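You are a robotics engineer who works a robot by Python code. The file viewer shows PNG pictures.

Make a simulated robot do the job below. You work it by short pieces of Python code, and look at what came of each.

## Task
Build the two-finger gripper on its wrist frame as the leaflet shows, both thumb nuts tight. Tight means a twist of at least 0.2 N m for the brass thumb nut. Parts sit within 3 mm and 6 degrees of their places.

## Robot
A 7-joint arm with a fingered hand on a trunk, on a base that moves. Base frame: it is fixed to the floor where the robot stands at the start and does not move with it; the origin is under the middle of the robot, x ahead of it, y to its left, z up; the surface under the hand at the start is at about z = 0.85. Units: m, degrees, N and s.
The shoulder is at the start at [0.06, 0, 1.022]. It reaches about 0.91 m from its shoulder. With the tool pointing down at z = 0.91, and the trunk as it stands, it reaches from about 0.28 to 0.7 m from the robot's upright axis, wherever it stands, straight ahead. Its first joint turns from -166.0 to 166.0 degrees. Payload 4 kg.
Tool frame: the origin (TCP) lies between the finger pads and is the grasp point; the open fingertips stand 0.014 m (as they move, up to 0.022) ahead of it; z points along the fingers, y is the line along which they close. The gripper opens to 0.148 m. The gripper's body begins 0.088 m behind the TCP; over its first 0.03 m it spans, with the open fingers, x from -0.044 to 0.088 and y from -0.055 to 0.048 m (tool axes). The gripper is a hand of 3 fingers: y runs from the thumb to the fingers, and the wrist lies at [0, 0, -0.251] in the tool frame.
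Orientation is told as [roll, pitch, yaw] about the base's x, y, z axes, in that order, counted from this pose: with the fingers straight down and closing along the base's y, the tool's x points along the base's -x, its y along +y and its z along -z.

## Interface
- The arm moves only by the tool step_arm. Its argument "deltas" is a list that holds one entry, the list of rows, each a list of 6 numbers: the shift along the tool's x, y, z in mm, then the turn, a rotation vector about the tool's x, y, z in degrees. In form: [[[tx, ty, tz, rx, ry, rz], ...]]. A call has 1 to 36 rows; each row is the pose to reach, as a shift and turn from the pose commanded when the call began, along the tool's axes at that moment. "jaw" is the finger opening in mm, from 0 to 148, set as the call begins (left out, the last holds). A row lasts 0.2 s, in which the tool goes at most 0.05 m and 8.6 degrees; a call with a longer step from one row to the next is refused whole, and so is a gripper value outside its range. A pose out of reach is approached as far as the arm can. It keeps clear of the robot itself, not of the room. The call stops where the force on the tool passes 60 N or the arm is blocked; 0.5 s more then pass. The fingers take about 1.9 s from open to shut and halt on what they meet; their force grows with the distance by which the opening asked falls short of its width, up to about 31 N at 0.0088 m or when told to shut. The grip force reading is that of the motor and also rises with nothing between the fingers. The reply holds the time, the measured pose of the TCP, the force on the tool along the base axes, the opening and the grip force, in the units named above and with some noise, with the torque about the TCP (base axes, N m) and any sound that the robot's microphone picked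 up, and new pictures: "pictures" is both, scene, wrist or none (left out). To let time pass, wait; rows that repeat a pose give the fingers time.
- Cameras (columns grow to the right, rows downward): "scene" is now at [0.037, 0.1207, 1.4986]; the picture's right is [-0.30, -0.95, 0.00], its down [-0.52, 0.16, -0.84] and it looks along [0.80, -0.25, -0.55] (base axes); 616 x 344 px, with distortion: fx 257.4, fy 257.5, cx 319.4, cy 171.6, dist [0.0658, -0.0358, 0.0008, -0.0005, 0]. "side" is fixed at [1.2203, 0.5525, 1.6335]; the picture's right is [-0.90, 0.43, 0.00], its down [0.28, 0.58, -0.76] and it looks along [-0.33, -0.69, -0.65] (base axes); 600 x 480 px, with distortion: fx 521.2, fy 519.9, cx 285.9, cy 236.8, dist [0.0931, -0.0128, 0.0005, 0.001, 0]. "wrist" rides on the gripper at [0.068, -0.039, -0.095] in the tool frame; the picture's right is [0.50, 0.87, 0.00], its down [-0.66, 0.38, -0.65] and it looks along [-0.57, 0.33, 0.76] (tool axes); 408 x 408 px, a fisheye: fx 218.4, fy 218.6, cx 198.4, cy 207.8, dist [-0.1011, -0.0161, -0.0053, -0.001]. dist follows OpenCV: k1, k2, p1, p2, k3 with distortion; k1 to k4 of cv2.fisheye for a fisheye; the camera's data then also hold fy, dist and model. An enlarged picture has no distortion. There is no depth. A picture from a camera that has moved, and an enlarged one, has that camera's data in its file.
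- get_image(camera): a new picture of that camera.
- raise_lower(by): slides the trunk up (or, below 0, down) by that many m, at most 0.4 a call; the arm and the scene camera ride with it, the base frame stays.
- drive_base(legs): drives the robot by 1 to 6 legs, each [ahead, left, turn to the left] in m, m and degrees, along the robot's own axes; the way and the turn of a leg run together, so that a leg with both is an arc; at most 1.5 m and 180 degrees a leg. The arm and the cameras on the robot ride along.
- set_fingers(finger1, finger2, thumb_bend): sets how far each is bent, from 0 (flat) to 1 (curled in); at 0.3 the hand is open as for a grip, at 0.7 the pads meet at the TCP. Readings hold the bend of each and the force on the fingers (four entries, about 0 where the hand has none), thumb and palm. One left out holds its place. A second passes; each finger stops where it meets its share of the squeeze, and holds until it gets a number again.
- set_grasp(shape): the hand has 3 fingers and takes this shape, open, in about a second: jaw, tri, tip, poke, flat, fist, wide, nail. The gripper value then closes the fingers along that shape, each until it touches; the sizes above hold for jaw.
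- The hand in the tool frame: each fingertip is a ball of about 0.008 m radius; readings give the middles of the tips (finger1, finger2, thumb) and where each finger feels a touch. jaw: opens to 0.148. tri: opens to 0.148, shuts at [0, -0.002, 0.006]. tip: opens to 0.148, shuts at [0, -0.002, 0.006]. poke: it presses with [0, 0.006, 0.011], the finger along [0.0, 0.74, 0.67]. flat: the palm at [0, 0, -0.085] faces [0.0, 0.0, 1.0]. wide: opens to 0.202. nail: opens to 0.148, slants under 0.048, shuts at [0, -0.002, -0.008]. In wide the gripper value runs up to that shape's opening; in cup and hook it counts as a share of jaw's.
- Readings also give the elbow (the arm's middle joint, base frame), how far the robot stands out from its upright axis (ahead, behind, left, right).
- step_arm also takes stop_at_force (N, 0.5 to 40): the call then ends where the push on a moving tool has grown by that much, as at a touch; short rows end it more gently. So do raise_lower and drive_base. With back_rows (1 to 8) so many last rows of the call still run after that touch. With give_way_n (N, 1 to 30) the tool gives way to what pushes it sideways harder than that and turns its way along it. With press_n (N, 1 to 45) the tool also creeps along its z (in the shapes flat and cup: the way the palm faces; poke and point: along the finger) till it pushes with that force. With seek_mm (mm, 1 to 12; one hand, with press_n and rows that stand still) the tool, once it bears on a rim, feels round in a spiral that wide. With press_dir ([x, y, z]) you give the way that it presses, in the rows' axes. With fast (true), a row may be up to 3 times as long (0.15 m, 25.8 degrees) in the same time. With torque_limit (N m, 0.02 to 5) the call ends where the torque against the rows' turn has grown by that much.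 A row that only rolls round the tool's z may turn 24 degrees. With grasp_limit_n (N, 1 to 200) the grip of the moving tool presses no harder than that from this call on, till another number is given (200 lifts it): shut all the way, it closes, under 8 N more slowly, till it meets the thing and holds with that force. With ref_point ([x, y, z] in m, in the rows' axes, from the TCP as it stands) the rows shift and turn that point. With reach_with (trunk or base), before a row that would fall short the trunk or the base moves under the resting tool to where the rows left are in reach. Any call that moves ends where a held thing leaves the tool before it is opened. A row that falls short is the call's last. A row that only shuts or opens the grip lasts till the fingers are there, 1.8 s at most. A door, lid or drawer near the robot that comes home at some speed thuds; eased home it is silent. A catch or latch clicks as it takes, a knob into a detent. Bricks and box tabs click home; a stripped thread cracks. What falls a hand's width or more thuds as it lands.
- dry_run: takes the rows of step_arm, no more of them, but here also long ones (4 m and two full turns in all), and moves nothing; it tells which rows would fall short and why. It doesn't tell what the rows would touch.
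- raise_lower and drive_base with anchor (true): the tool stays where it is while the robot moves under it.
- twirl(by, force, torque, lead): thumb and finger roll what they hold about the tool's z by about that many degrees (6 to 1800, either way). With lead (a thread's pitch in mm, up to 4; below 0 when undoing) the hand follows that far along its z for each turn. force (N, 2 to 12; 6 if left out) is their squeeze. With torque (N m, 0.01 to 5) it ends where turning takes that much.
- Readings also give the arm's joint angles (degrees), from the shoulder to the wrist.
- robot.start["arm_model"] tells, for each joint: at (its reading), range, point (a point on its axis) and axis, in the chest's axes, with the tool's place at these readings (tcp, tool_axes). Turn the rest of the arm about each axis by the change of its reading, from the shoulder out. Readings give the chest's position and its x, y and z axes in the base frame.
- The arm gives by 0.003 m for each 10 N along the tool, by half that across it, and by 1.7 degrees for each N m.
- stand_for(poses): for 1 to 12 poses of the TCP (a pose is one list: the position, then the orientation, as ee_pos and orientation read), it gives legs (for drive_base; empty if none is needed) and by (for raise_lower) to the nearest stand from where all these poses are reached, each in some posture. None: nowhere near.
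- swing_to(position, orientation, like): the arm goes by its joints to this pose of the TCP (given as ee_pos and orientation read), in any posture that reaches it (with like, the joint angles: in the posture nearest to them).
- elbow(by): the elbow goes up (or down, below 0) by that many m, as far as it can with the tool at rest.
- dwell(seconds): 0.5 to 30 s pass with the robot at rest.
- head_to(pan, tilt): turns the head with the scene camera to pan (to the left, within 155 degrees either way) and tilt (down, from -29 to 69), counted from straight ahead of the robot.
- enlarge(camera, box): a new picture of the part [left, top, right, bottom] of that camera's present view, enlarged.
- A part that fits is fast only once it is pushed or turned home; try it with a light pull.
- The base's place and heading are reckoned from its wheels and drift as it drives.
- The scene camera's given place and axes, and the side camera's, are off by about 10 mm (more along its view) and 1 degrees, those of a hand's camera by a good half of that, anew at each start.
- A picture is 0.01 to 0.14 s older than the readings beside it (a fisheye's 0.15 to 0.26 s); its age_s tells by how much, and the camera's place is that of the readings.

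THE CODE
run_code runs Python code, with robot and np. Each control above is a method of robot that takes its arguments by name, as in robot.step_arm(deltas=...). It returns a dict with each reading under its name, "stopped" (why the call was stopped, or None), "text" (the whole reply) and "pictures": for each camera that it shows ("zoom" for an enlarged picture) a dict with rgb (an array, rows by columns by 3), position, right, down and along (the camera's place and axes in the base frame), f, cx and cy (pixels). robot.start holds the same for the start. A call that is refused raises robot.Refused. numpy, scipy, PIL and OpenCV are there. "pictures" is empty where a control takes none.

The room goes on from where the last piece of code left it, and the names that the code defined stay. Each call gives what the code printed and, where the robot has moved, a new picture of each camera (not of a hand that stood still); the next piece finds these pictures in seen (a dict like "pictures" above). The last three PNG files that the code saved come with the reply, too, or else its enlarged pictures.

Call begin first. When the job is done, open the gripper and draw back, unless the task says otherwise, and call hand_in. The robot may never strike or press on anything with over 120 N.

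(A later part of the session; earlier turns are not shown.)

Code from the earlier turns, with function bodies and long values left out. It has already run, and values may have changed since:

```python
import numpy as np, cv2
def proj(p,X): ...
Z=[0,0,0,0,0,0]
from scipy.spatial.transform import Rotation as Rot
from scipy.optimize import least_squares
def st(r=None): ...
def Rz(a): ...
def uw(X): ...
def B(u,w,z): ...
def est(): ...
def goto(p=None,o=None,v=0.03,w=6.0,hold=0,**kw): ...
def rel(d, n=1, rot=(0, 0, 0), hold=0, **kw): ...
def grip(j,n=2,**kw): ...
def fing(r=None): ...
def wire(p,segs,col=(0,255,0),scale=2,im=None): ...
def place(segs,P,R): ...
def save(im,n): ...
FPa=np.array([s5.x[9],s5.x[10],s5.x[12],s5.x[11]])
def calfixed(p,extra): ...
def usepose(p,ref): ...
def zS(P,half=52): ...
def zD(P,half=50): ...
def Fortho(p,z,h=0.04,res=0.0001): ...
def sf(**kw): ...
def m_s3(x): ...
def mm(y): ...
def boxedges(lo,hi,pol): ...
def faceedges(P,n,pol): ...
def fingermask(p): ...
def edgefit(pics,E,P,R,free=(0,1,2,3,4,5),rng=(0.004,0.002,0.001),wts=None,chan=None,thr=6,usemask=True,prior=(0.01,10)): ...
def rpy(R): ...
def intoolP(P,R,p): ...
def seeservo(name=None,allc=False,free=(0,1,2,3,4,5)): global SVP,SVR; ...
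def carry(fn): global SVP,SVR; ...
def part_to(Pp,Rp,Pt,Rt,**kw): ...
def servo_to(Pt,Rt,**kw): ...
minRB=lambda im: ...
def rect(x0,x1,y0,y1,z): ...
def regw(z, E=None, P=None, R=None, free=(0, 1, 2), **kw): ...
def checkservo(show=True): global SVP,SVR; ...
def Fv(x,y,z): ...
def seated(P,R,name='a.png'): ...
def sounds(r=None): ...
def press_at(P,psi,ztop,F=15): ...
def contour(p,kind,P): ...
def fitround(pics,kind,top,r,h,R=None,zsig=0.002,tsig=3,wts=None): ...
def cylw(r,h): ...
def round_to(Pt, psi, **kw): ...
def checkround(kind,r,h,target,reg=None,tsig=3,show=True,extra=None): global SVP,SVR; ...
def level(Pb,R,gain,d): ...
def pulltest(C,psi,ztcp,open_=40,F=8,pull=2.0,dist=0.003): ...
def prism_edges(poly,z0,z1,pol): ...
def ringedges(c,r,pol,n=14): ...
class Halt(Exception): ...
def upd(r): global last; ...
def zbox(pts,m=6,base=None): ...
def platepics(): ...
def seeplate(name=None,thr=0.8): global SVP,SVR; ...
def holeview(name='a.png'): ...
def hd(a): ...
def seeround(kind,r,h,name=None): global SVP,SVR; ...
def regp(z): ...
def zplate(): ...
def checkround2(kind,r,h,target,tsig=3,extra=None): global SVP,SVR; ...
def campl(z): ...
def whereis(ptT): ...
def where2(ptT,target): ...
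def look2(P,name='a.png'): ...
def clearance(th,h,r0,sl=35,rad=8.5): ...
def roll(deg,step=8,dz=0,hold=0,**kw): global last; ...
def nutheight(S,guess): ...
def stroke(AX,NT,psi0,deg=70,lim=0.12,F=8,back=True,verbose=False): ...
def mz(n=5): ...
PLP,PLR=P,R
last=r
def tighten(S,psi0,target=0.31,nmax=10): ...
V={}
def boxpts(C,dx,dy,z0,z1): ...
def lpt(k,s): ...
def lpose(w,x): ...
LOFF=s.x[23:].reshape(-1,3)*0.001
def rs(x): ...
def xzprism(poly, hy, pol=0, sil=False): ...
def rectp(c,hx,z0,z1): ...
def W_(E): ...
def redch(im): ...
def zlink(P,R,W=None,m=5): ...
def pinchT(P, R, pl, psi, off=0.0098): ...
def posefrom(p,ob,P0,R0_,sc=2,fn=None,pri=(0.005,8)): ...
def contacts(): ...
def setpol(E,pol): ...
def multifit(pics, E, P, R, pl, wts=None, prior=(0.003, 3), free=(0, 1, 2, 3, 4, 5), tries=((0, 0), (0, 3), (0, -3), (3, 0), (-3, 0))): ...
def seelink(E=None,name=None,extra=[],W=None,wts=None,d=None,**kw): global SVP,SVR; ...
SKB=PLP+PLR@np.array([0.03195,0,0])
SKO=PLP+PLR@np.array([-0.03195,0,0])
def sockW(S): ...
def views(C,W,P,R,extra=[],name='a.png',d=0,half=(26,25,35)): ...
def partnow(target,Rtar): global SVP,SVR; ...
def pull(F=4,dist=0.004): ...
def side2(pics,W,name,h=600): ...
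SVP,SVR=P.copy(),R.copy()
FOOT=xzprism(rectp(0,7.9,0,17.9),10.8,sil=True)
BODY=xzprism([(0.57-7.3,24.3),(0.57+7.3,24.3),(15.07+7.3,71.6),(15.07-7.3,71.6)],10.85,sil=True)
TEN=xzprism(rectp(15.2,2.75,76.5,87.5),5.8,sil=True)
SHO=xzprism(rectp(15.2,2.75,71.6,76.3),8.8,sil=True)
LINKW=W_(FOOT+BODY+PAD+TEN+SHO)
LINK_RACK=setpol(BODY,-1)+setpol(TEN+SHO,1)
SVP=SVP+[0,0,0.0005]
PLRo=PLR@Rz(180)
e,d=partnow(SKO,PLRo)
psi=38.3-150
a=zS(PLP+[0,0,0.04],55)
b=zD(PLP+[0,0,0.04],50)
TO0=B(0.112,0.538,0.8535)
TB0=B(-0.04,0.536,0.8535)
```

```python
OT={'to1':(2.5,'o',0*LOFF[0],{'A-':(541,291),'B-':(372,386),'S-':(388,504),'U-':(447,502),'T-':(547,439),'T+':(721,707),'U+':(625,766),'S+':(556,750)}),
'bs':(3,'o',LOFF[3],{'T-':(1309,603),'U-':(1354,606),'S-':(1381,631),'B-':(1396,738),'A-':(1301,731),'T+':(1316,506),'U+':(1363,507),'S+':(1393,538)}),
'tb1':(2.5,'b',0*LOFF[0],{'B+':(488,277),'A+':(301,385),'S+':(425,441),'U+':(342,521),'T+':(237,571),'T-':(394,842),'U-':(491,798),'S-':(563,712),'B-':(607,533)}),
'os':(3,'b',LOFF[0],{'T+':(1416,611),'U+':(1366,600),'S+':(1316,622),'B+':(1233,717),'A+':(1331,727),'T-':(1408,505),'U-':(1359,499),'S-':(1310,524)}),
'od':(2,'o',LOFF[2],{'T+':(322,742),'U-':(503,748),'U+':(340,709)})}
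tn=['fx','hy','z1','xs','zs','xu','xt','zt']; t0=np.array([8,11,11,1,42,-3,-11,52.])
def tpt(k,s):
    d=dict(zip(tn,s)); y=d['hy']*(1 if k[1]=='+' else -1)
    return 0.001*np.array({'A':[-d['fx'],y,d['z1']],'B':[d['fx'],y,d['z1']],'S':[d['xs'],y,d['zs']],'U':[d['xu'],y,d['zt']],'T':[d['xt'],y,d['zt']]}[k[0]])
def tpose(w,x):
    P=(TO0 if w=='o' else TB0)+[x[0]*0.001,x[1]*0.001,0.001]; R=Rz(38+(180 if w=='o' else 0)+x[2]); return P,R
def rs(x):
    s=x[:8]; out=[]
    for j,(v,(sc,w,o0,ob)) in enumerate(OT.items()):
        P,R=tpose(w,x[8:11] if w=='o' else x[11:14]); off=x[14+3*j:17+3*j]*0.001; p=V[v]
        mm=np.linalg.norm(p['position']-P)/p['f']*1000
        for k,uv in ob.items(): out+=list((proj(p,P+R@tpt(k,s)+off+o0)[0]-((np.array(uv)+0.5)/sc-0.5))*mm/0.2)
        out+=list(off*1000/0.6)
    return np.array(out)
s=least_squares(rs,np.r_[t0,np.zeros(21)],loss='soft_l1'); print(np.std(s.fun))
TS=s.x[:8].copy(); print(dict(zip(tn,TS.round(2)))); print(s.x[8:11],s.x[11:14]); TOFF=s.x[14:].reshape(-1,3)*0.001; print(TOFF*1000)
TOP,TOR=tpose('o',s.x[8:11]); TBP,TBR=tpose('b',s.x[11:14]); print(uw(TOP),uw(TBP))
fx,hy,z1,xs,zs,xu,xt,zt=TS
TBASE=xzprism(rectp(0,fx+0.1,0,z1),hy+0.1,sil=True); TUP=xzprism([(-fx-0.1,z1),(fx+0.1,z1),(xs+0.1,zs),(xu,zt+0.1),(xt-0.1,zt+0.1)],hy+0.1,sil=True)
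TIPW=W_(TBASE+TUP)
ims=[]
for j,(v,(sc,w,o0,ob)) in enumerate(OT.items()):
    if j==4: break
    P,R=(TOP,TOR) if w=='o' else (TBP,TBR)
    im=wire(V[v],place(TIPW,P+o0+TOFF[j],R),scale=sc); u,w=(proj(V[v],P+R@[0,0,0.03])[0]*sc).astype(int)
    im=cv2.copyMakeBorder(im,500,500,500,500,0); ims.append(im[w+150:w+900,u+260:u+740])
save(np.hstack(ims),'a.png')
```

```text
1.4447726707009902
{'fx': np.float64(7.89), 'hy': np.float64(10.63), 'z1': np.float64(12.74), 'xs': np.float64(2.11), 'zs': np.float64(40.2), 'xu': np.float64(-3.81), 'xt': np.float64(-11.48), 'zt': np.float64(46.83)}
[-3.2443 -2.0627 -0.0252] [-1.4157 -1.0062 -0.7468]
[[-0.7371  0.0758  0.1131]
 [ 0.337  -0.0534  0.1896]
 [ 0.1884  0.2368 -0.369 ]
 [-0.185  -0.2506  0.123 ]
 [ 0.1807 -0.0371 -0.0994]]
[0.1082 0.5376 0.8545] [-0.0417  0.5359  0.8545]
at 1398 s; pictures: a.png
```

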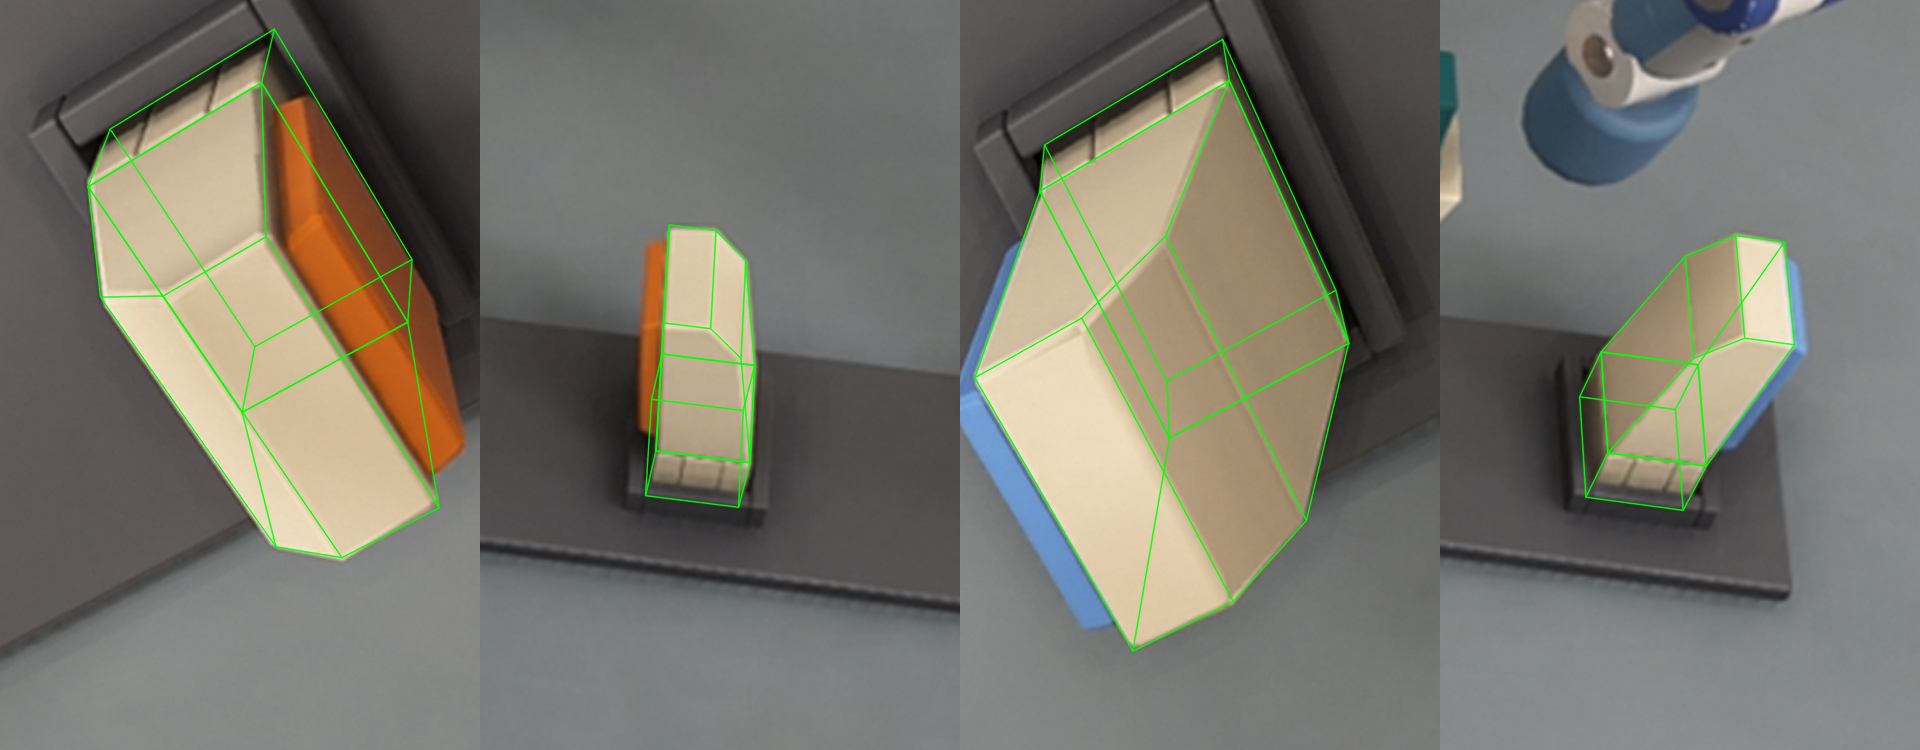

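```python
TIP_RACK=setpol(TUP,-1); TIP_E=setpol(TBASE,-1)+TIP_RACK
# the seam between base and upper part is no outline
def noseam(E): return [e for e in E if not (abs(e['a'][2]-z1*0.001)<1e-6 and abs(e['b'][2]-z1*0.001)<1e-6)]
TIP_RACK=noseam(TIP_RACK); TIP_E=noseam(TIP_E)
PL=[-0.0017,0,0.024]
def picktip(P0,R0_,flip):
    global SVP,SVR
    psi=rpy(R0_)[2]+flip-150
    T=pinchT(P0,R0_,PL,psi)
    goto([T[0],T[1],0.94],[0,0,psi],jaw=46,stop_at_force=3); grip(46,3)
    goto([T[0],T[1],0.922],[0,0,psi],v=0.008,stop_at_force=2); upd(robot.dwell(seconds=0.5))
    z=zlink(P0,R0_,TIPW); P,R,i=edgefit([z],TIP_RACK,P0,R0_,free=(0,1,5),chan=redch,thr=10); print((P-P0)*1000,rpy(R),i)
    psi=rpy(R)[2]+flip-150; T=pinchT(P,R,PL,psi)
    goto(T,[0,0,psi],v=0.008,stop_at_force=1.5); upd(robot.dwell(seconds=0.5)); st(); fing()
    assert not any(t is not None for t in last.get('touch') or [])
    z=zlink(P,R,TIPW); P2,R2,i=edgefit([z],TIP_RACK,P,R,free=(0,1,2,5),chan=redch,thr=10); print((P2-P)*1000,rpy(R2),i)
    sh=pinchT(P2,R2,PL,psi)-z['tcp']; print('want tcp shift (frame axes)',Rz(-FPa[3])@sh*1000)
    SVP,SVR=P2,R2; save(wire(z,place(TIPW,P2,R2)),'b.png'); return sh
sh=picktip(TBP,TBR,0)
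```

```text
[0.8631 0.3516 0.    ] [ 0.     0.    33.372] {'n': [33], 'med': 0.023, 'inl': 0.92}
t 1404.8 pos [0.3066, -0.4407, 0.8851] ori [-0.3, 0.6, -116.6] F [0.3, 0.8, 0.2] M [0.03, 0.03, 0.0] w 0.0453 gf 0.1 q [104.3, 49.9, -37.2, 78.6, 31.3, 62.4, -81.4]
w 0.0453 gf 0.1 ff [0.0, 0.0, 0.0, 0.0, 0.0, 0.0] tips [[27.2, 15.2, 5.3], [-26.1, 16.1, 5.5], [-0.1, -30.1, 5.6]] bend [0.58, 0.58, 0.58] ['mean force: [0.02, -0.29, 0.27]']
[-0.8097 -1.1379 -1.3279] [ 0.      0.     38.4065] {'n': [19], 'med': 0.02, 'inl': 0.92}
want tcp shift (frame axes) [-0.2658 -1.6506 -1.9563]
at 1405 s; pictures: scene, wrist, side, b.png
```

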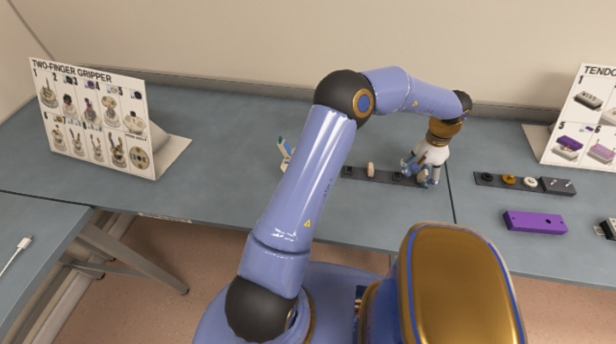

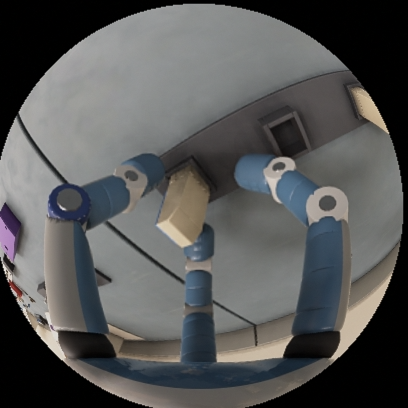

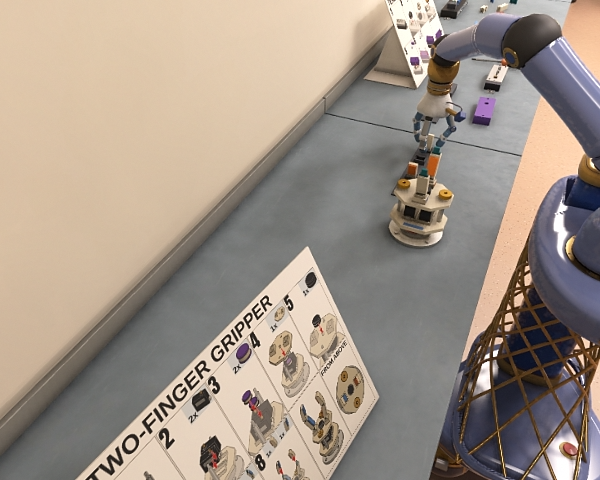

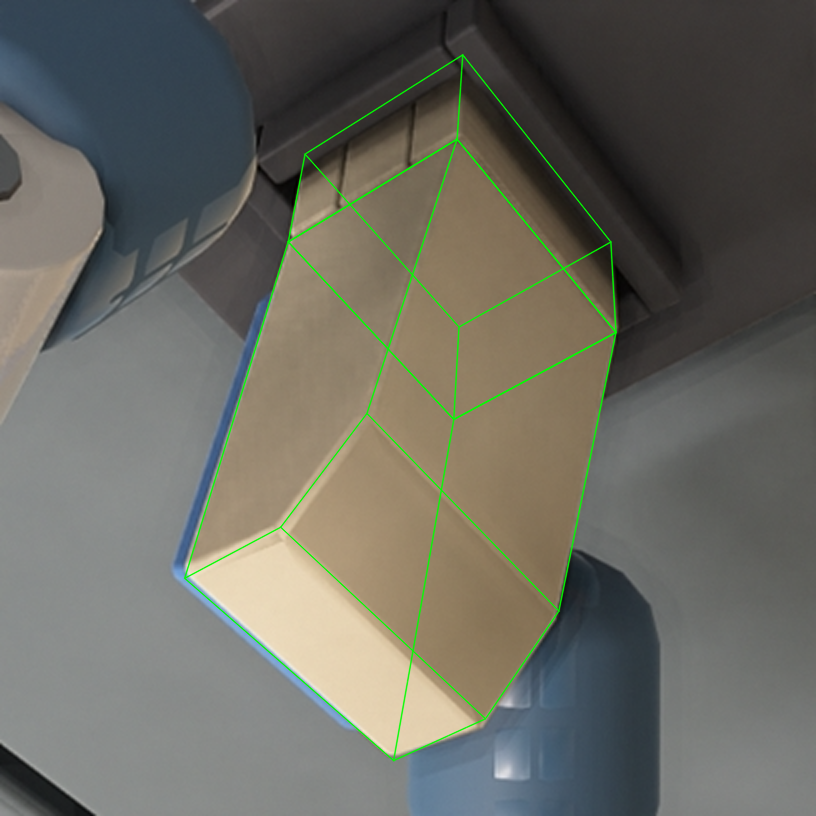

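```python
def rbch(im): return im[...,0]-im[...,2]
def tipfit(pics,E,P,R,free=(0,1,2,3,4,5),wts=None,prior=(0.003,3),tries=((0,0),)):
    pl=np.array(PL,float); E2=[dict(e,a=e['a']-pl,b=e['b']-pl,c=e['c']-pl) for e in E]; best=None
    for rx,ry in tries:
        R1=R@Rot.from_rotvec([rx,ry,0],degrees=True).as_matrix()
        Pc,Rc,i=edgefit(pics,E2,P+R@pl,R1,free=free,chan=rbch,thr=6,usemask=False,wts=wts,prior=prior,rng=(0.0025,0.0012,0.0007,0.0005))
        sc=sum(i['n'])*i['inl']
        if best is None or sc>best[0]: best=(sc,Pc-Rc@pl,Rc,i)
    return best[1:]
z=zlink(SVP,SVR,TIPW); P,R,i=tipfit([z],TIP_RACK,TBP,TBR,free=(0,1,2,5)); print((P-TBP)*1000,rpy(R),i)
psi=rpy(R)[2]-150
goto(pinchT(P,R,PL,psi),[0,0,psi],v=0.004,w=1.5,stop_at_force=2); upd(robot.dwell(seconds=0.5)); st()
z=zlink(P,R,TIPW); P,R,i=tipfit([z],TIP_RACK,P,R,free=(0,1,2,5)); print((P-TBP)*1000,rpy(R),i)
sh=pinchT(P,R,PL,psi)-z['tcp']; print('want tcp shift (frame axes)',Rz(-FPa[3])@sh*1000)
SVP,SVR=P,R; save(wire(z,place(TIPW,P,R)),'b.png')
```

```text
[ 0.1378 -0.2883 -0.9954] [ 0.      0.     37.7627] {'n': [64], 'med': 0.035, 'inl': 0.99}
t 1406.3 pos [0.3068, -0.4422, 0.8833] ori [0.0, -0.2, -112.4] F [0.7, -0.1, -0.2] M [0.02, 0.01, -0.02] w 0.0453 gf 0.0 q [104.5, 49.2, -36.2, 79.6, 30.7, 61.0, -85.3]
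[ 0.0966 -1.1227 -0.8464] [ 0.      0.     37.8312] {'n': [64], 'med': 0.036, 'inl': 0.97}
want tcp shift (frame axes) [-0.5849  0.0728 -0.5583]
at 1406 s; pictures: scene, wrist, side, b.png
```

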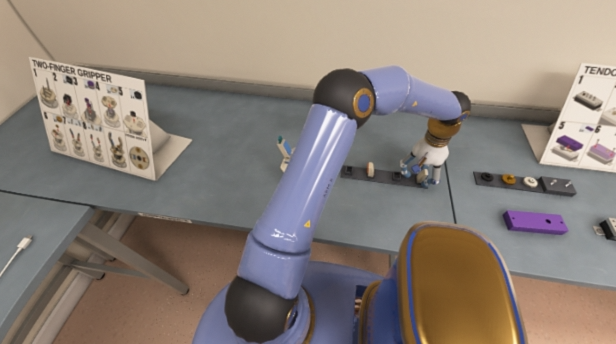

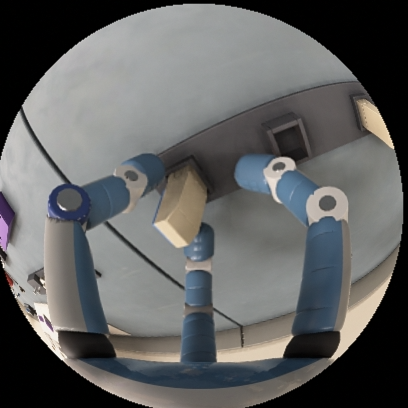

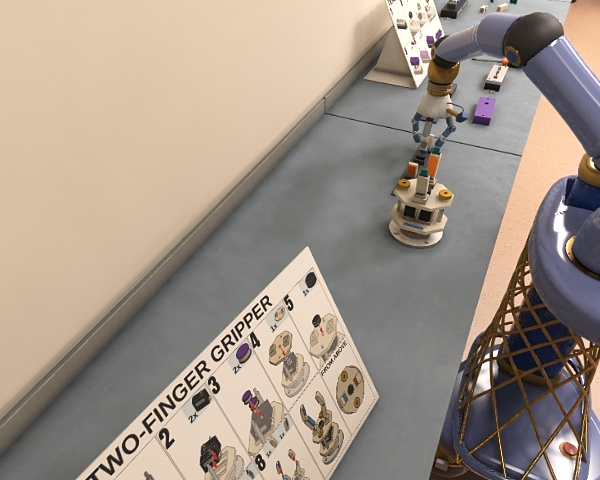

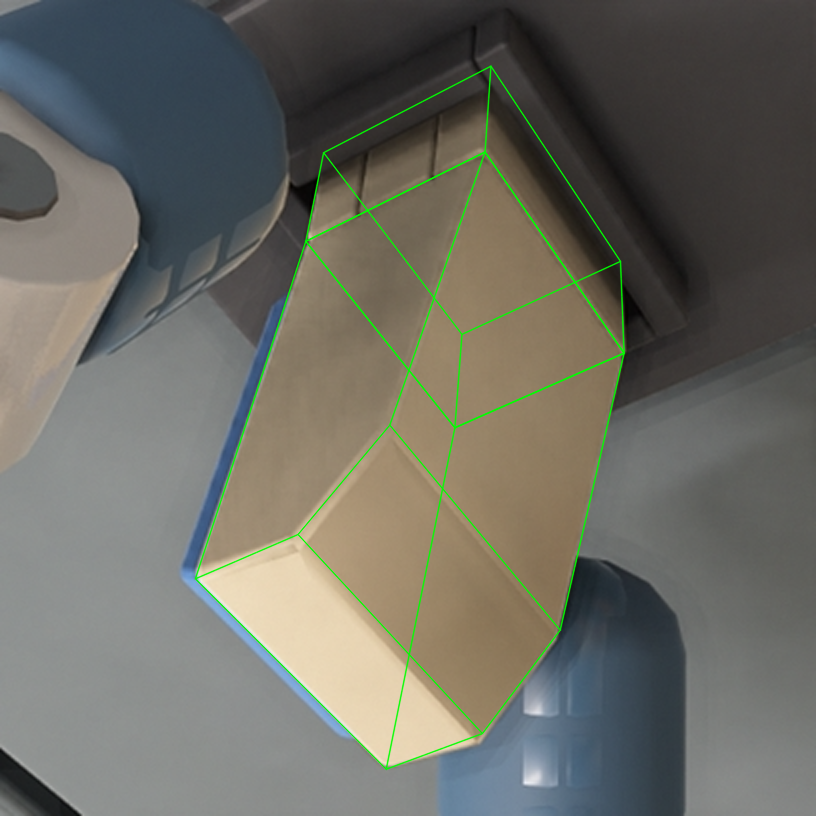

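```python
def seetip(E=None,name=None,d=None,extra=[],**kw):
    global SVP,SVR
    z=zlink(SVP,SVR,TIPW); dd=0 if d is None else d
    z['position']=z['position']+dd; z['tcp']=z['tcp']+dd
    P,R,i=tipfit([z]+extra,E or TIP_E,SVP+dd,SVR,**kw)
    print('part',P,'rpy',rpy(Rz(-FPa[3])@R).round(2),'in tool',(z['R'].T@(P-z['tcp'])*1000).round(2),i)
    if name: side2([z]+extra,place(TIPW,P,R),name,700 if not extra else 480)
    SVP,SVR=P-dd,R; return z
TR=((0,0),(0,3),(0,-3),(3,0),(-3,0))
def pinchsteps():
    upd(robot.step_arm(deltas=[[Z]],grasp_limit_n=12))
    for bnd in (0.615,0.628,0.638,0.647,0.656,0.665):
        sf(finger2=bnd,thumb_bend=bnd); fing()
        if min(last['finger forces'][1],last['finger forces'][4])>5.0: break
pinchsteps()
z=seetip(TIP_RACK,'b.png',tries=TR); contacts()
carry(lambda:rel([0,0,0.008],8,stop_at_force=4)); upd(robot.dwell(seconds=0.5)); st(); fing()
z=seetip(TIP_RACK,tries=TR); contacts()
carry(lambda:rel([0,0,0.015],5,stop_at_force=4)); upd(robot.dwell(seconds=2)); fing()
z=seetip(TIP_E,'a.png',tries=TR); contacts()
```

```text
w 0.0327 gf 0.2 ff [0.1, 0.1, 0.0, 0.0, 0.0, 0.0] tips [[27.2, 15.2, 5.3], [-20.3, 12.0, 6.2], [0.2, -25.4, 6.1]] bend [0.58, 0.61, 0.61] ['mean force: [0.06, 0.24, -0.1]']
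w 0.0311 gf 0.1 ff [0.0, 0.0, 0.0, 0.0, 0.0, 0.0] tips [[27.2, 15.2, 5.3], [-19.7, 10.4, 5.8], [0.3, -22.7, 6.0]] bend [0.58, 0.62, 0.62] ['mean force: [-0.14, -0.19, 0.04]']
w 0.03 gf 0.2 ff [0.0, 0.4, 0.0, 0.0, 0.4, 0.1] tips [[27.2, 15.2, 5.3], [-18.3, 10.6, 5.8], [0.3, -20.9, 6.2]] bend [0.58, 0.63, 0.63] ['mean force: [0.17, 0.12, 0.31]']
w 0.0284 gf 4.2 ff [0.0, 4.2, 0.0, 0.0, 4.2, 0.0] tips [[27.2, 15.2, 5.3], [-17.3, 10.1, 6.9], [0.3, -18.5, 5.5]] bend [0.58, 0.63, 0.63] ['mean force: [-0.44, -0.4, 0.34]', 'touch: [-, [-0.0141, 0.0049, 0.0055], [-0.0025, -0.0143, 0.006]]']
w 0.0275 gf 7.1 ff [0.1, 6.7, 0.1, 0.0, 7.1, 0.1] tips [[27.2, 15.2, 5.3], [-16.6, 11.5, 7.4], [-0.2, -18.2, 6.6]] bend [0.58, 0.63, 0.65] ['mean force: [-0.97, -0.01, 1.47]', 'touch: [-, [-0.0143, 0.0065, 0.0073], [-0.0032, -0.0128, 0.0062]]']
part [ 0.3009 -0.4496  0.8536] rpy [-1.39  3.01  1.11] in tool [-8.51 -2.02 30.99] {'n': [54], 'med': 0.035, 'inl': 0.97}
contact in part [ -2.1 -10.8  23.4]
contact in part [-1.7 11.4 25. ]
t 1413.6 pos [0.3065, -0.4421, 0.8909] ori [0.0, -0.2, -112.4] F [-0.6, -0.2, 0.1] M [-0.02, 0.03, 0.01] w 0.0271 gf 6.6 q [103.7, 49.0, -37.7, 79.2, 31.3, 62.2, -85.6]
w 0.0271 gf 6.6 ff [0.0, 6.4, 0.0, 0.0, 6.3, 0.0] tips [[27.2, 15.2, 5.3], [-15.7, 12.1, 6.6], [0.1, -17.3, 5.9]] bend [0.58, 0.63, 0.65] ['mean force: [0.28, -0.02, -0.19]', 'touch: [-, [-0.0139, 0.0075, 0.0071], [-0.0034, -0.0112, 0.006]]']
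part [ 0.3017 -0.4501  0.8603] rpy [-0.46  2.62  3.36] in tool [-9.2  -1.17 31.32] {'n': [52], 'med': 0.024, 'inl': 1.0}
contact in part [ -1.4 -10.   24.1]
contact in part [-0.3 11.4 25.4]
w 0.0271 gf 6.7 ff [0.0, 6.4, 0.0, 0.1, 6.2, 0.0] tips [[27.2, 15.2, 5.3], [-15.7, 12.1, 6.6], [0.1, -17.3, 5.9]] bend [0.58, 0.63, 0.65] ['mean force: [0.03, -0.22, -0.17]', 'touch: [-, [-0.0134, 0.0067, 0.0072], [-0.0039, -0.0118, 0.006]]']
part [ 0.3021 -0.4467  0.8762] rpy [2.41 0.07 1.29] in tool [-5.91 -2.35 30.34] {'n': [80], 'med': 0.043, 'inl': 0.99}
contact in part [ -2.2 -10.5  23.6]
contact in part [-2.7 10.3 23.9]
at 1417 s; pictures: scene, wrist, side, b.png, a.png
```

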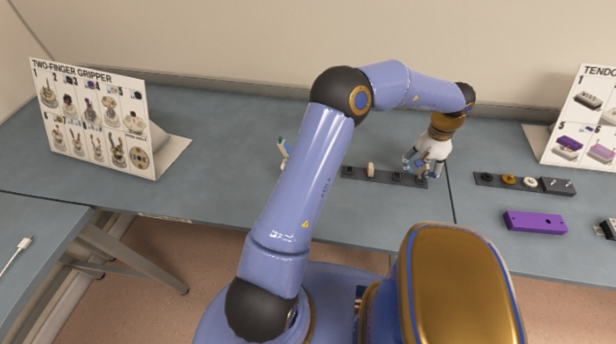

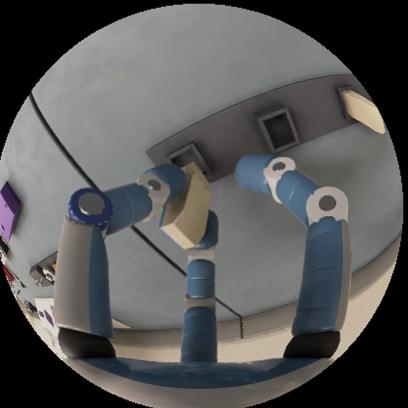

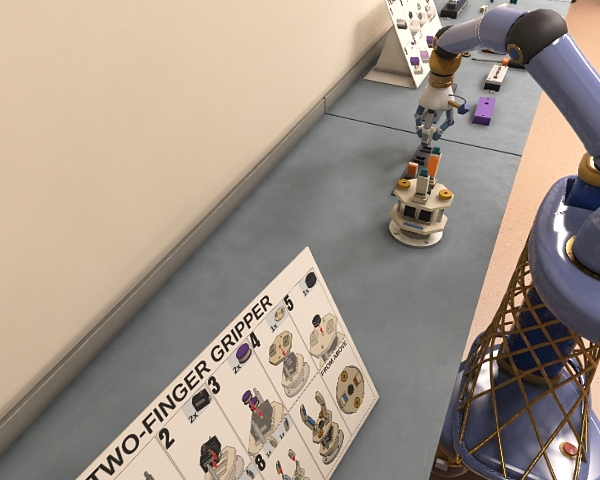

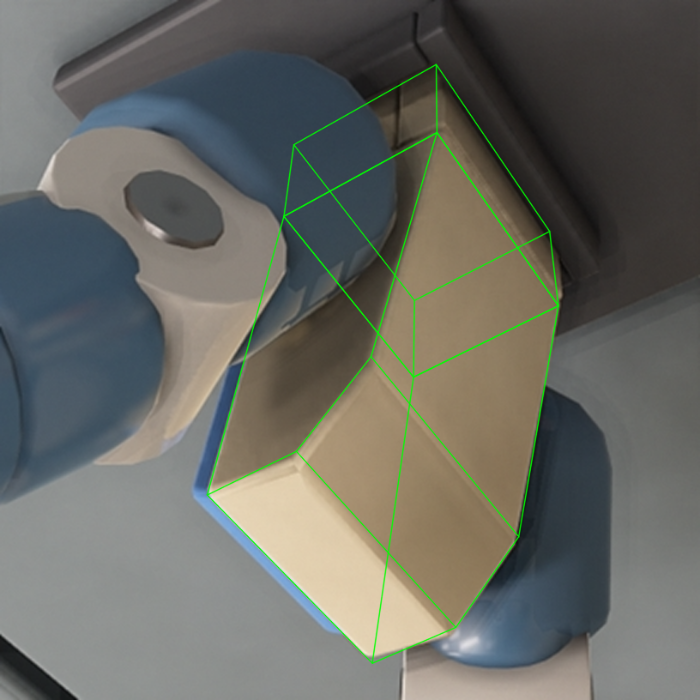

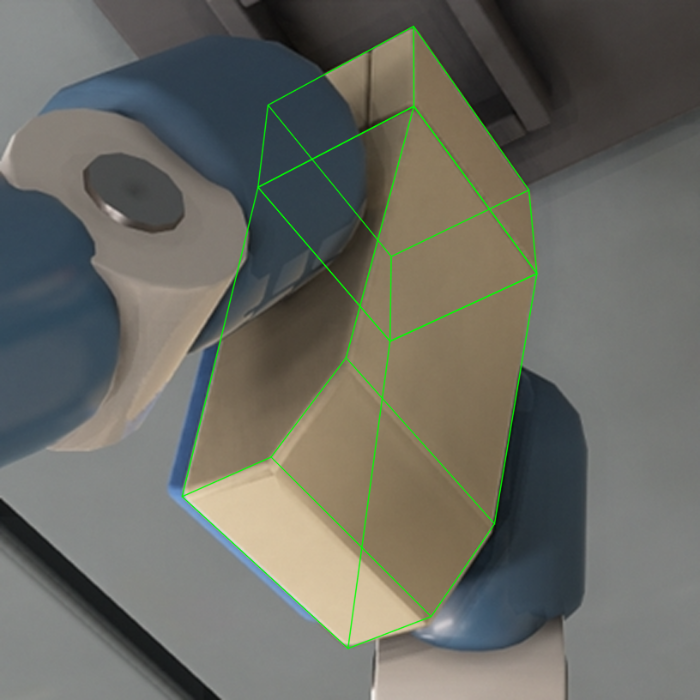

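```python
TNB=SKB+PLR@np.array([0.0152,0,0.0875]); TNO=SKO+PLRo@np.array([0.0152,0,0.0875])
carry(lambda:goto([*est()[0][:2],1.108],None,v=0.015)); fing()
carry(lambda:part_to(SVP,SVR,TNB+[0,0,0.027],PLR,v=0.015,w=2)); upd(robot.dwell(seconds=0.5)); st(); fing()
def reglink(S,Rr):
    zz=zlink(S,Rr,W_(BODY+TEN)); P,R,i=edgefit([zz],LINK_RACK,S,Rr,free=(0,1,2),chan=redch,thr=10,rng=(0.002,0.001,0.0006),prior=(0.001,0.3)); d=S-P; print('reg link',(d*1000).round(2),i); return zz,d
zz=zplate(); zr=regp(zz); d=zr['position']-zz['position']
zl,dl=reglink(SKB,PLR); save(wire(dict(zl,position=zl['position']+d),place(LINKW,SKB,PLR)),'b.png')
z=seetip(TIP_E,d=d); print('bottom',Rz(-FPa[3])@(SVP+d-TNB)*1000)
views(TNB+[0,0,0.028],TIPW,SVP+d,SVR,place(W_(TEN+SHO),SKB,PLR),d=d,half=(30,30,55));
```

```text
w 0.0271 gf 5.8 ff [0.0, 6.3, 0.1, 0.0, 6.3, 0.0] tips [[27.2, 15.2, 5.3], [-15.7, 12.1, 6.6], [0.1, -17.3, 5.9]] bend [0.58, 0.63, 0.65] ['touch: [-, [-0.0144, 0.0073, 0.0067], [-0.0032, -0.0121, 0.0062]]']
t 1426.7 pos [0.5828, -0.1353, 1.1057] ori [2.3, -1.2, -114.1] F [-1.0, -0.4, -1.4] M [0.0, 0.02, -0.03] w 0.027 gf 6.3 q [46.4, 2.5, -32.4, 102.2, 0.9, 73.2, -16.5]
w 0.027 gf 6.3 ff [0.0, 6.2, 0.0, 0.0, 6.2, 0.1] tips [[27.2, 15.2, 5.3], [-15.7, 12.1, 6.6], [0.1, -17.3, 5.9]] bend [0.58, 0.63, 0.65] ['mean force: [-0.05, -0.18, 0.1]', 'touch: [-, [-0.0139, 0.0069, 0.0074], [-0.0017, -0.0126, 0.0064]]']
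reg [0.05 1.74 1.28] {'n': [133], 'med': 0.062, 'inl': 0.96}
reg link [-0.82  1.18  2.81] {'n': [72], 'med': 0.081, 'inl': 0.9}
part [ 0.5793 -0.1392  1.077 ] rpy [-0.1  -0.2  -0.41] in tool [-5.94 -2.22 30.38] {'n': [73], 'med': 0.037, 'inl': 0.99}
bottom [ 2.5046  1.3211 27.7663]
at 1427 s; pictures: scene, wrist, side, b.png, a.png
```

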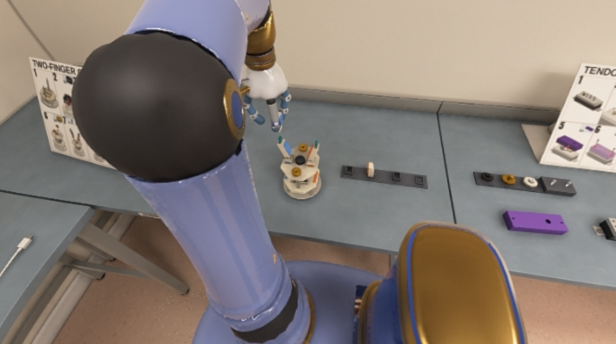

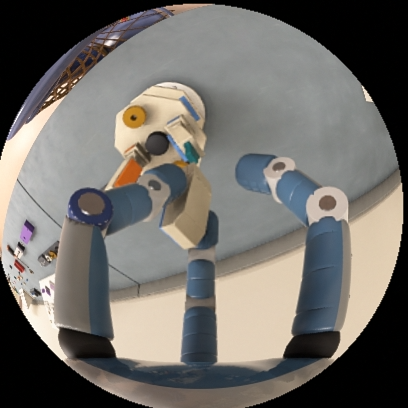

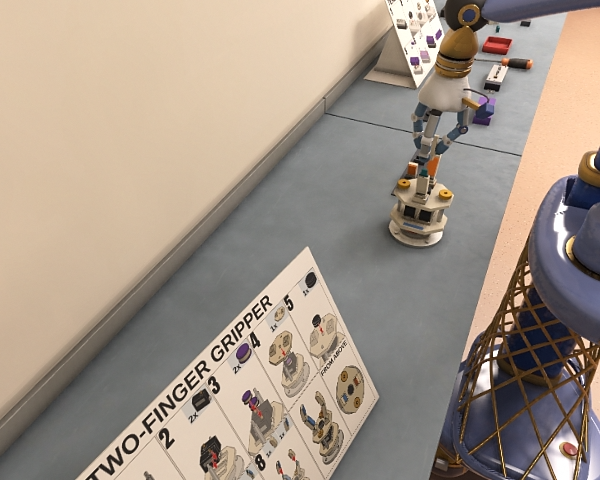

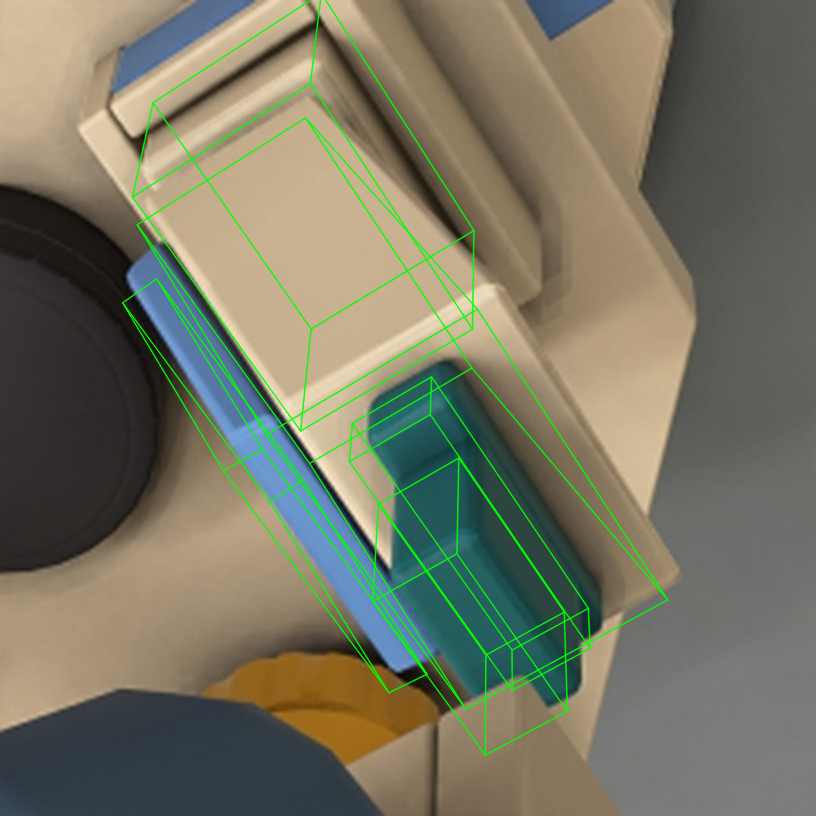

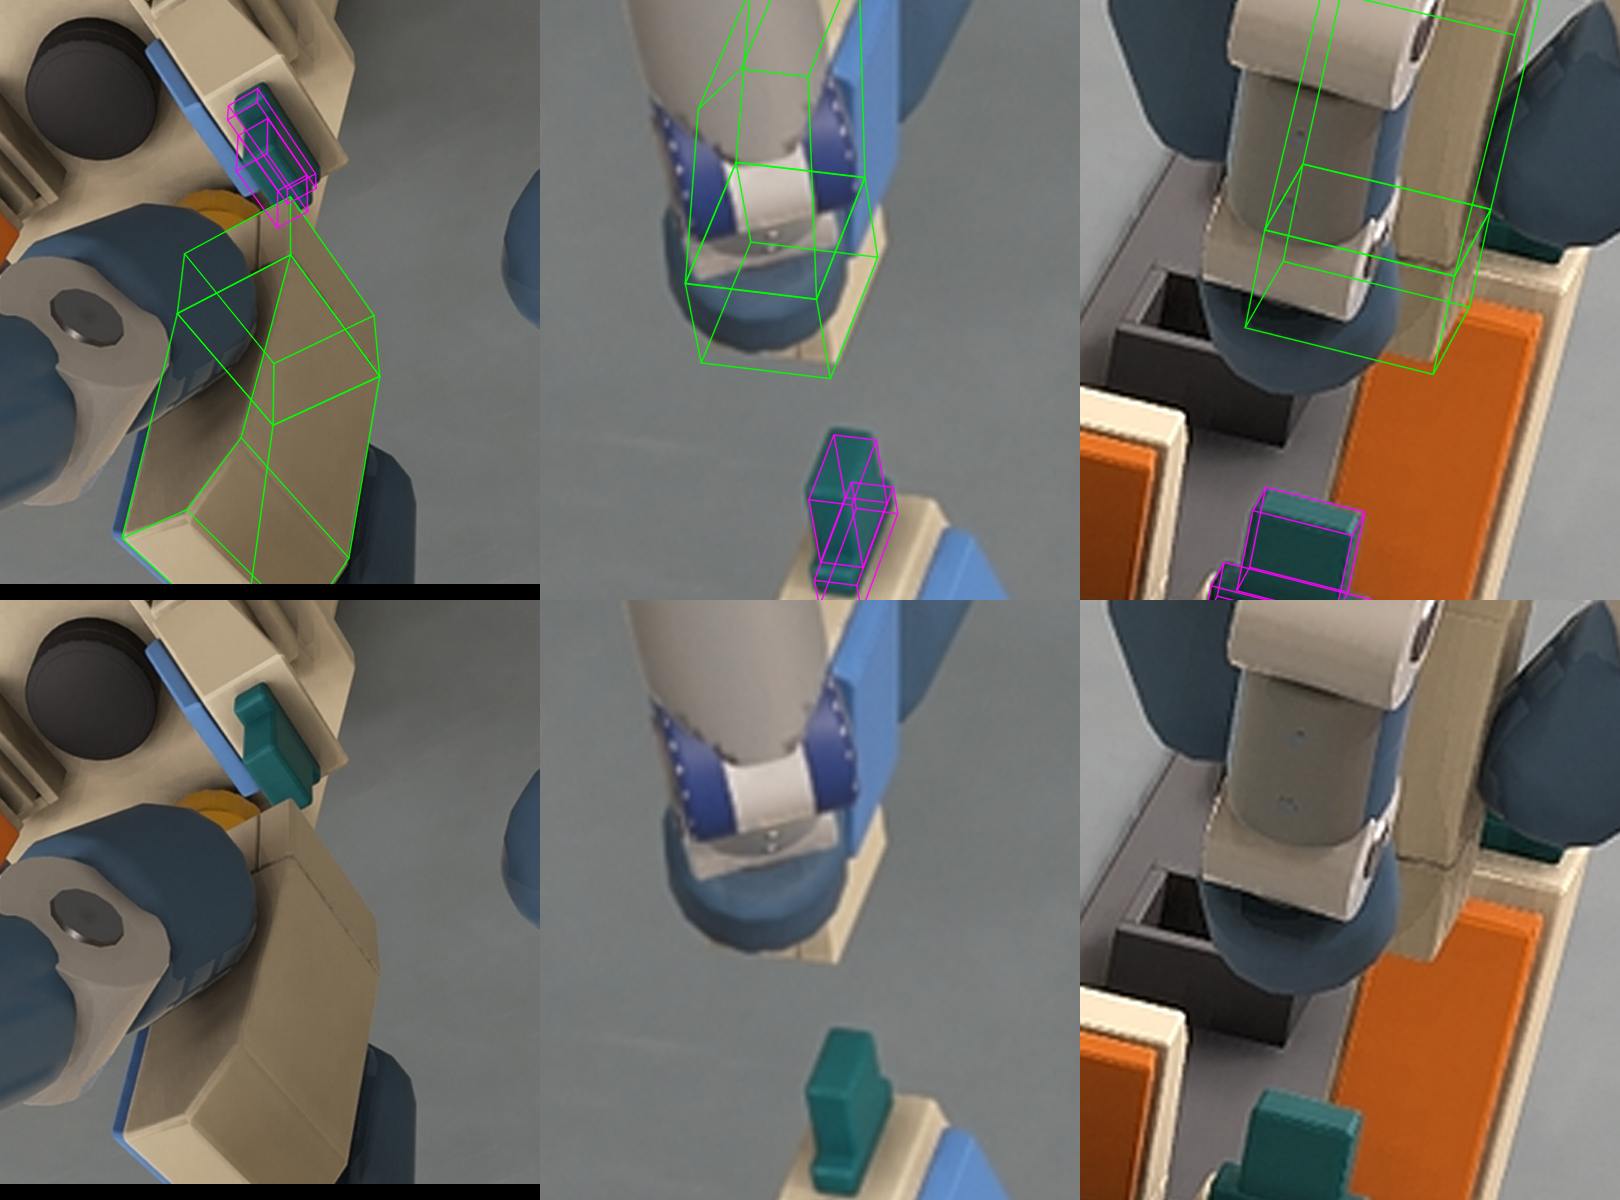

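```python
def tipnow(S,Rr,TN,show=True,refit=True):
    global SVP,SVR
    upd(robot.dwell(seconds=0.5))
    zl,dl=reglink(S,Rr)
    if refit: z=seetip(TIP_E,d=dl,prior=(0.002,1.5))
    e=Rz(-FPa[3])@(SVP+dl-TN); print('off',(e*1000).round(2),rpy(Rr.T@SVR).round(2),'F',last['mean force'])
    if show: views(TN+[0,0,0.005],W_(TBASE),SVP+dl,SVR,place(W_(TEN+SHO),S,Rr),d=dl,half=(22,22,32))
    return e,dl
carry(lambda:rel(Fv(-0.00145,-0.0012,-0.024),10,stop_at_force=1.5))
e,dl=tipnow(SKB,PLR,TNB)
```

```text
reg link [-0.49  1.49  0.29] {'n': [55], 'med': 0.071, 'inl': 0.98}
part [ 0.5777 -0.1418  1.0535] rpy [-0.1  -0.21 -0.49] in tool [-5.85 -2.19 30.25] {'n': [79], 'med': 0.028, 'inl': 0.99}
off [-0.37  0.16  4.2 ] [-0.1  -0.21 -0.14] F [0.13, -0.07, -0.02]
at 1430 s; pictures: scene, wrist, side, a.png
```

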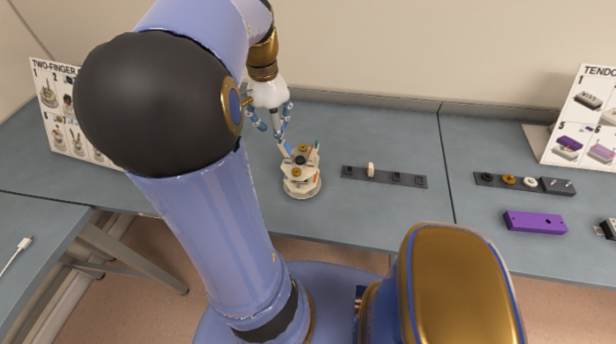

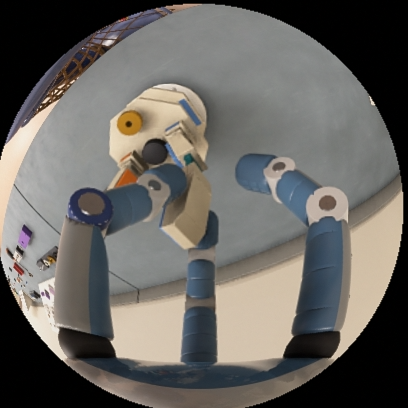

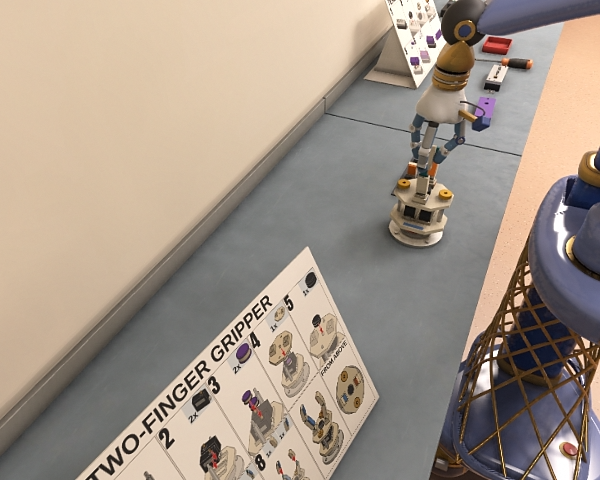

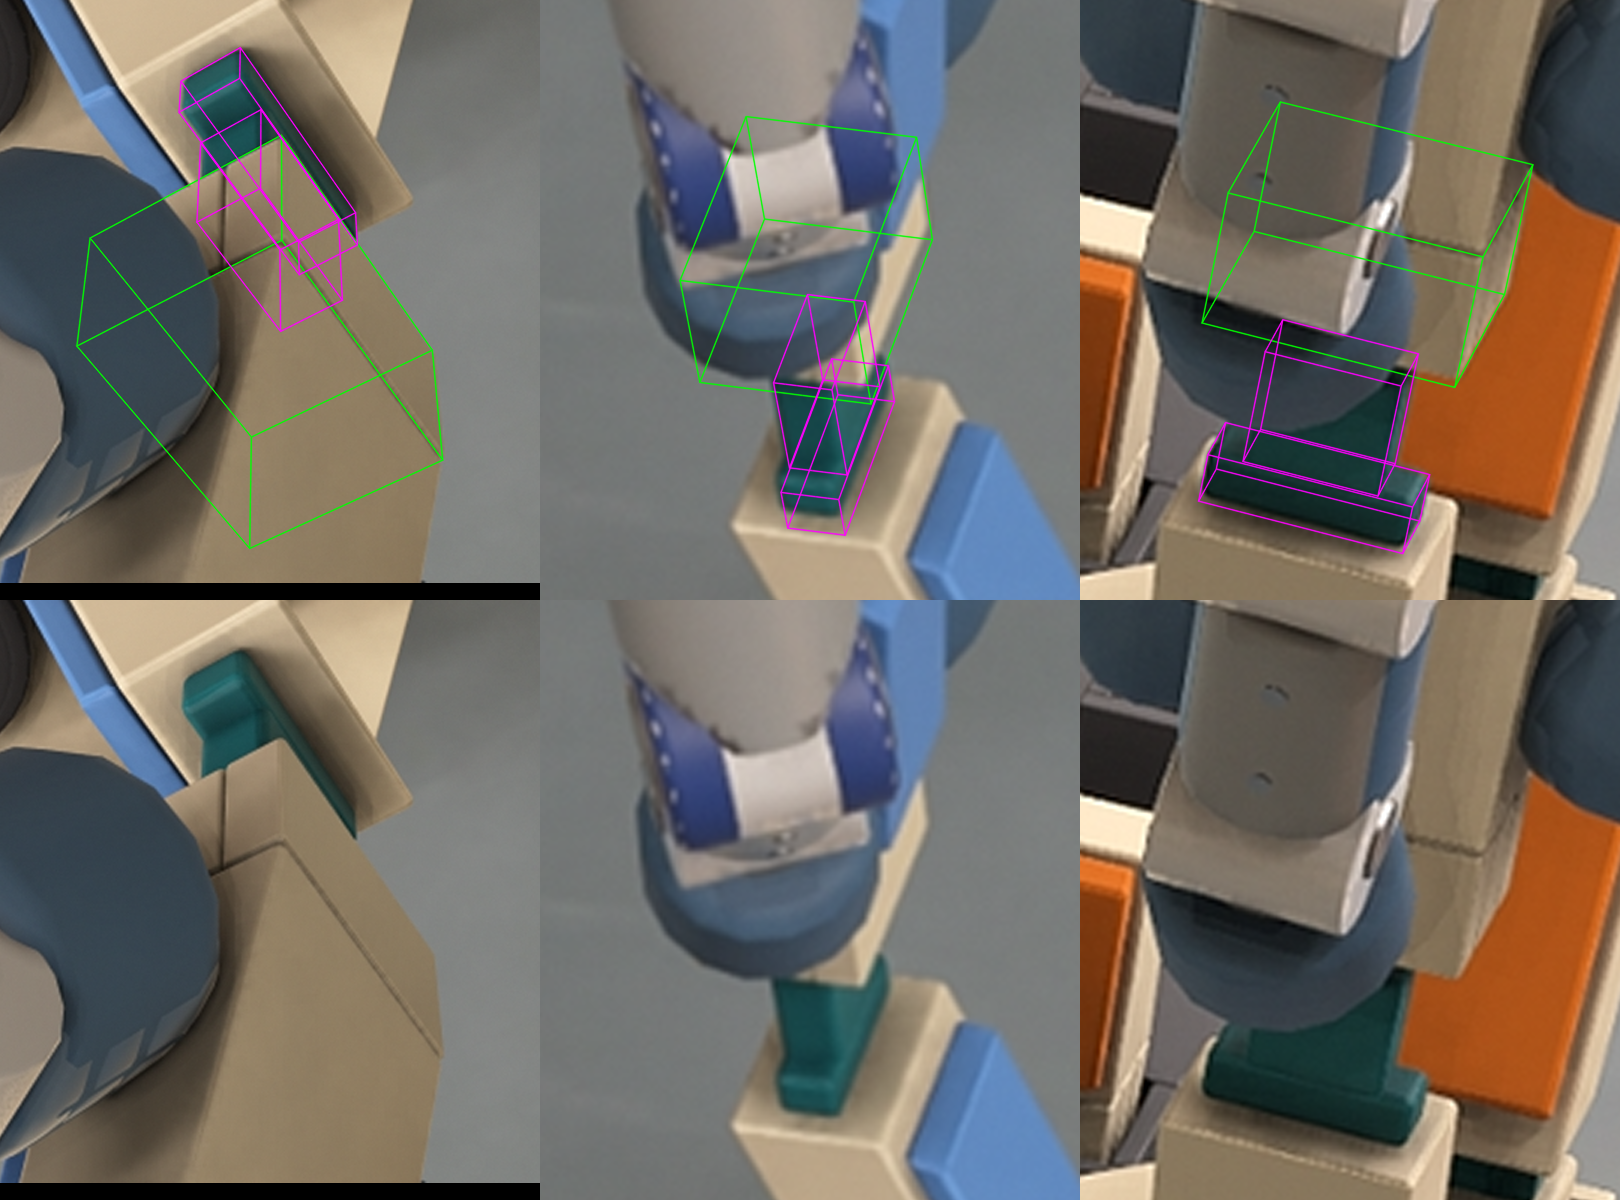

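```python
carry(lambda:rel(Fv(0.00035,-0.00015,-0.0025),4,stop_at_force=1.5)); e,dl=tipnow(SKB,PLR,TNB,show=False)
carry(lambda:rel(Fv(-e[0]*0.7,-e[1]*0.7,-0.0055),10,stop_at_force=1.2)); e,dl=tipnow(SKB,PLR,TNB); fing()
```

```text
reg link [-0.35  0.91 -0.79] {'n': [57], 'med': 0.064, 'inl': 0.78}
part [ 0.5778 -0.1425  1.0499] rpy [-0.15 -0.23 -0.33] in tool [-5.91 -2.15 30.34] {'n': [78], 'med': 0.03, 'inl': 0.98}
off [-0.72 -0.41  0.6 ] [-0.15 -0.23  0.02] F [-0.27, 0.25, -0.25]
STOPPED: stopped in row 10: the force on the tool changed by as much as was ask
reg link [-0.19 -1.57 -3.36] {'n': [45], 'med': 0.053, 'inl': 0.86}
part [ 0.578  -0.1442  1.0427] rpy [ 0.37  0.46 -0.44] in tool [-6.02 -2.49 30.18] {'n': [74], 'med': 0.041, 'inl': 0.99}
off [-1.56 -1.85 -6.56] [ 0.37  0.46 -0.09] F [-0.54, -0.12, 0.22]
w 0.027 gf 6.0 ff [0.0, 6.3, 0.0, 0.0, 6.7, 0.0] tips [[27.2, 15.2, 5.3], [-15.7, 12.1, 6.6], [0.1, -17.3, 5.9]] bend [0.58, 0.63, 0.65] ['mean force: [-0.54, -0.12, 0.22]', 'touch: [-, [-0.014, 0.0077, 0.0075], [-0.0033, -0.0115, 0.0057]]']
at 1434 s; pictures: scene, wrist, side, a.png
```

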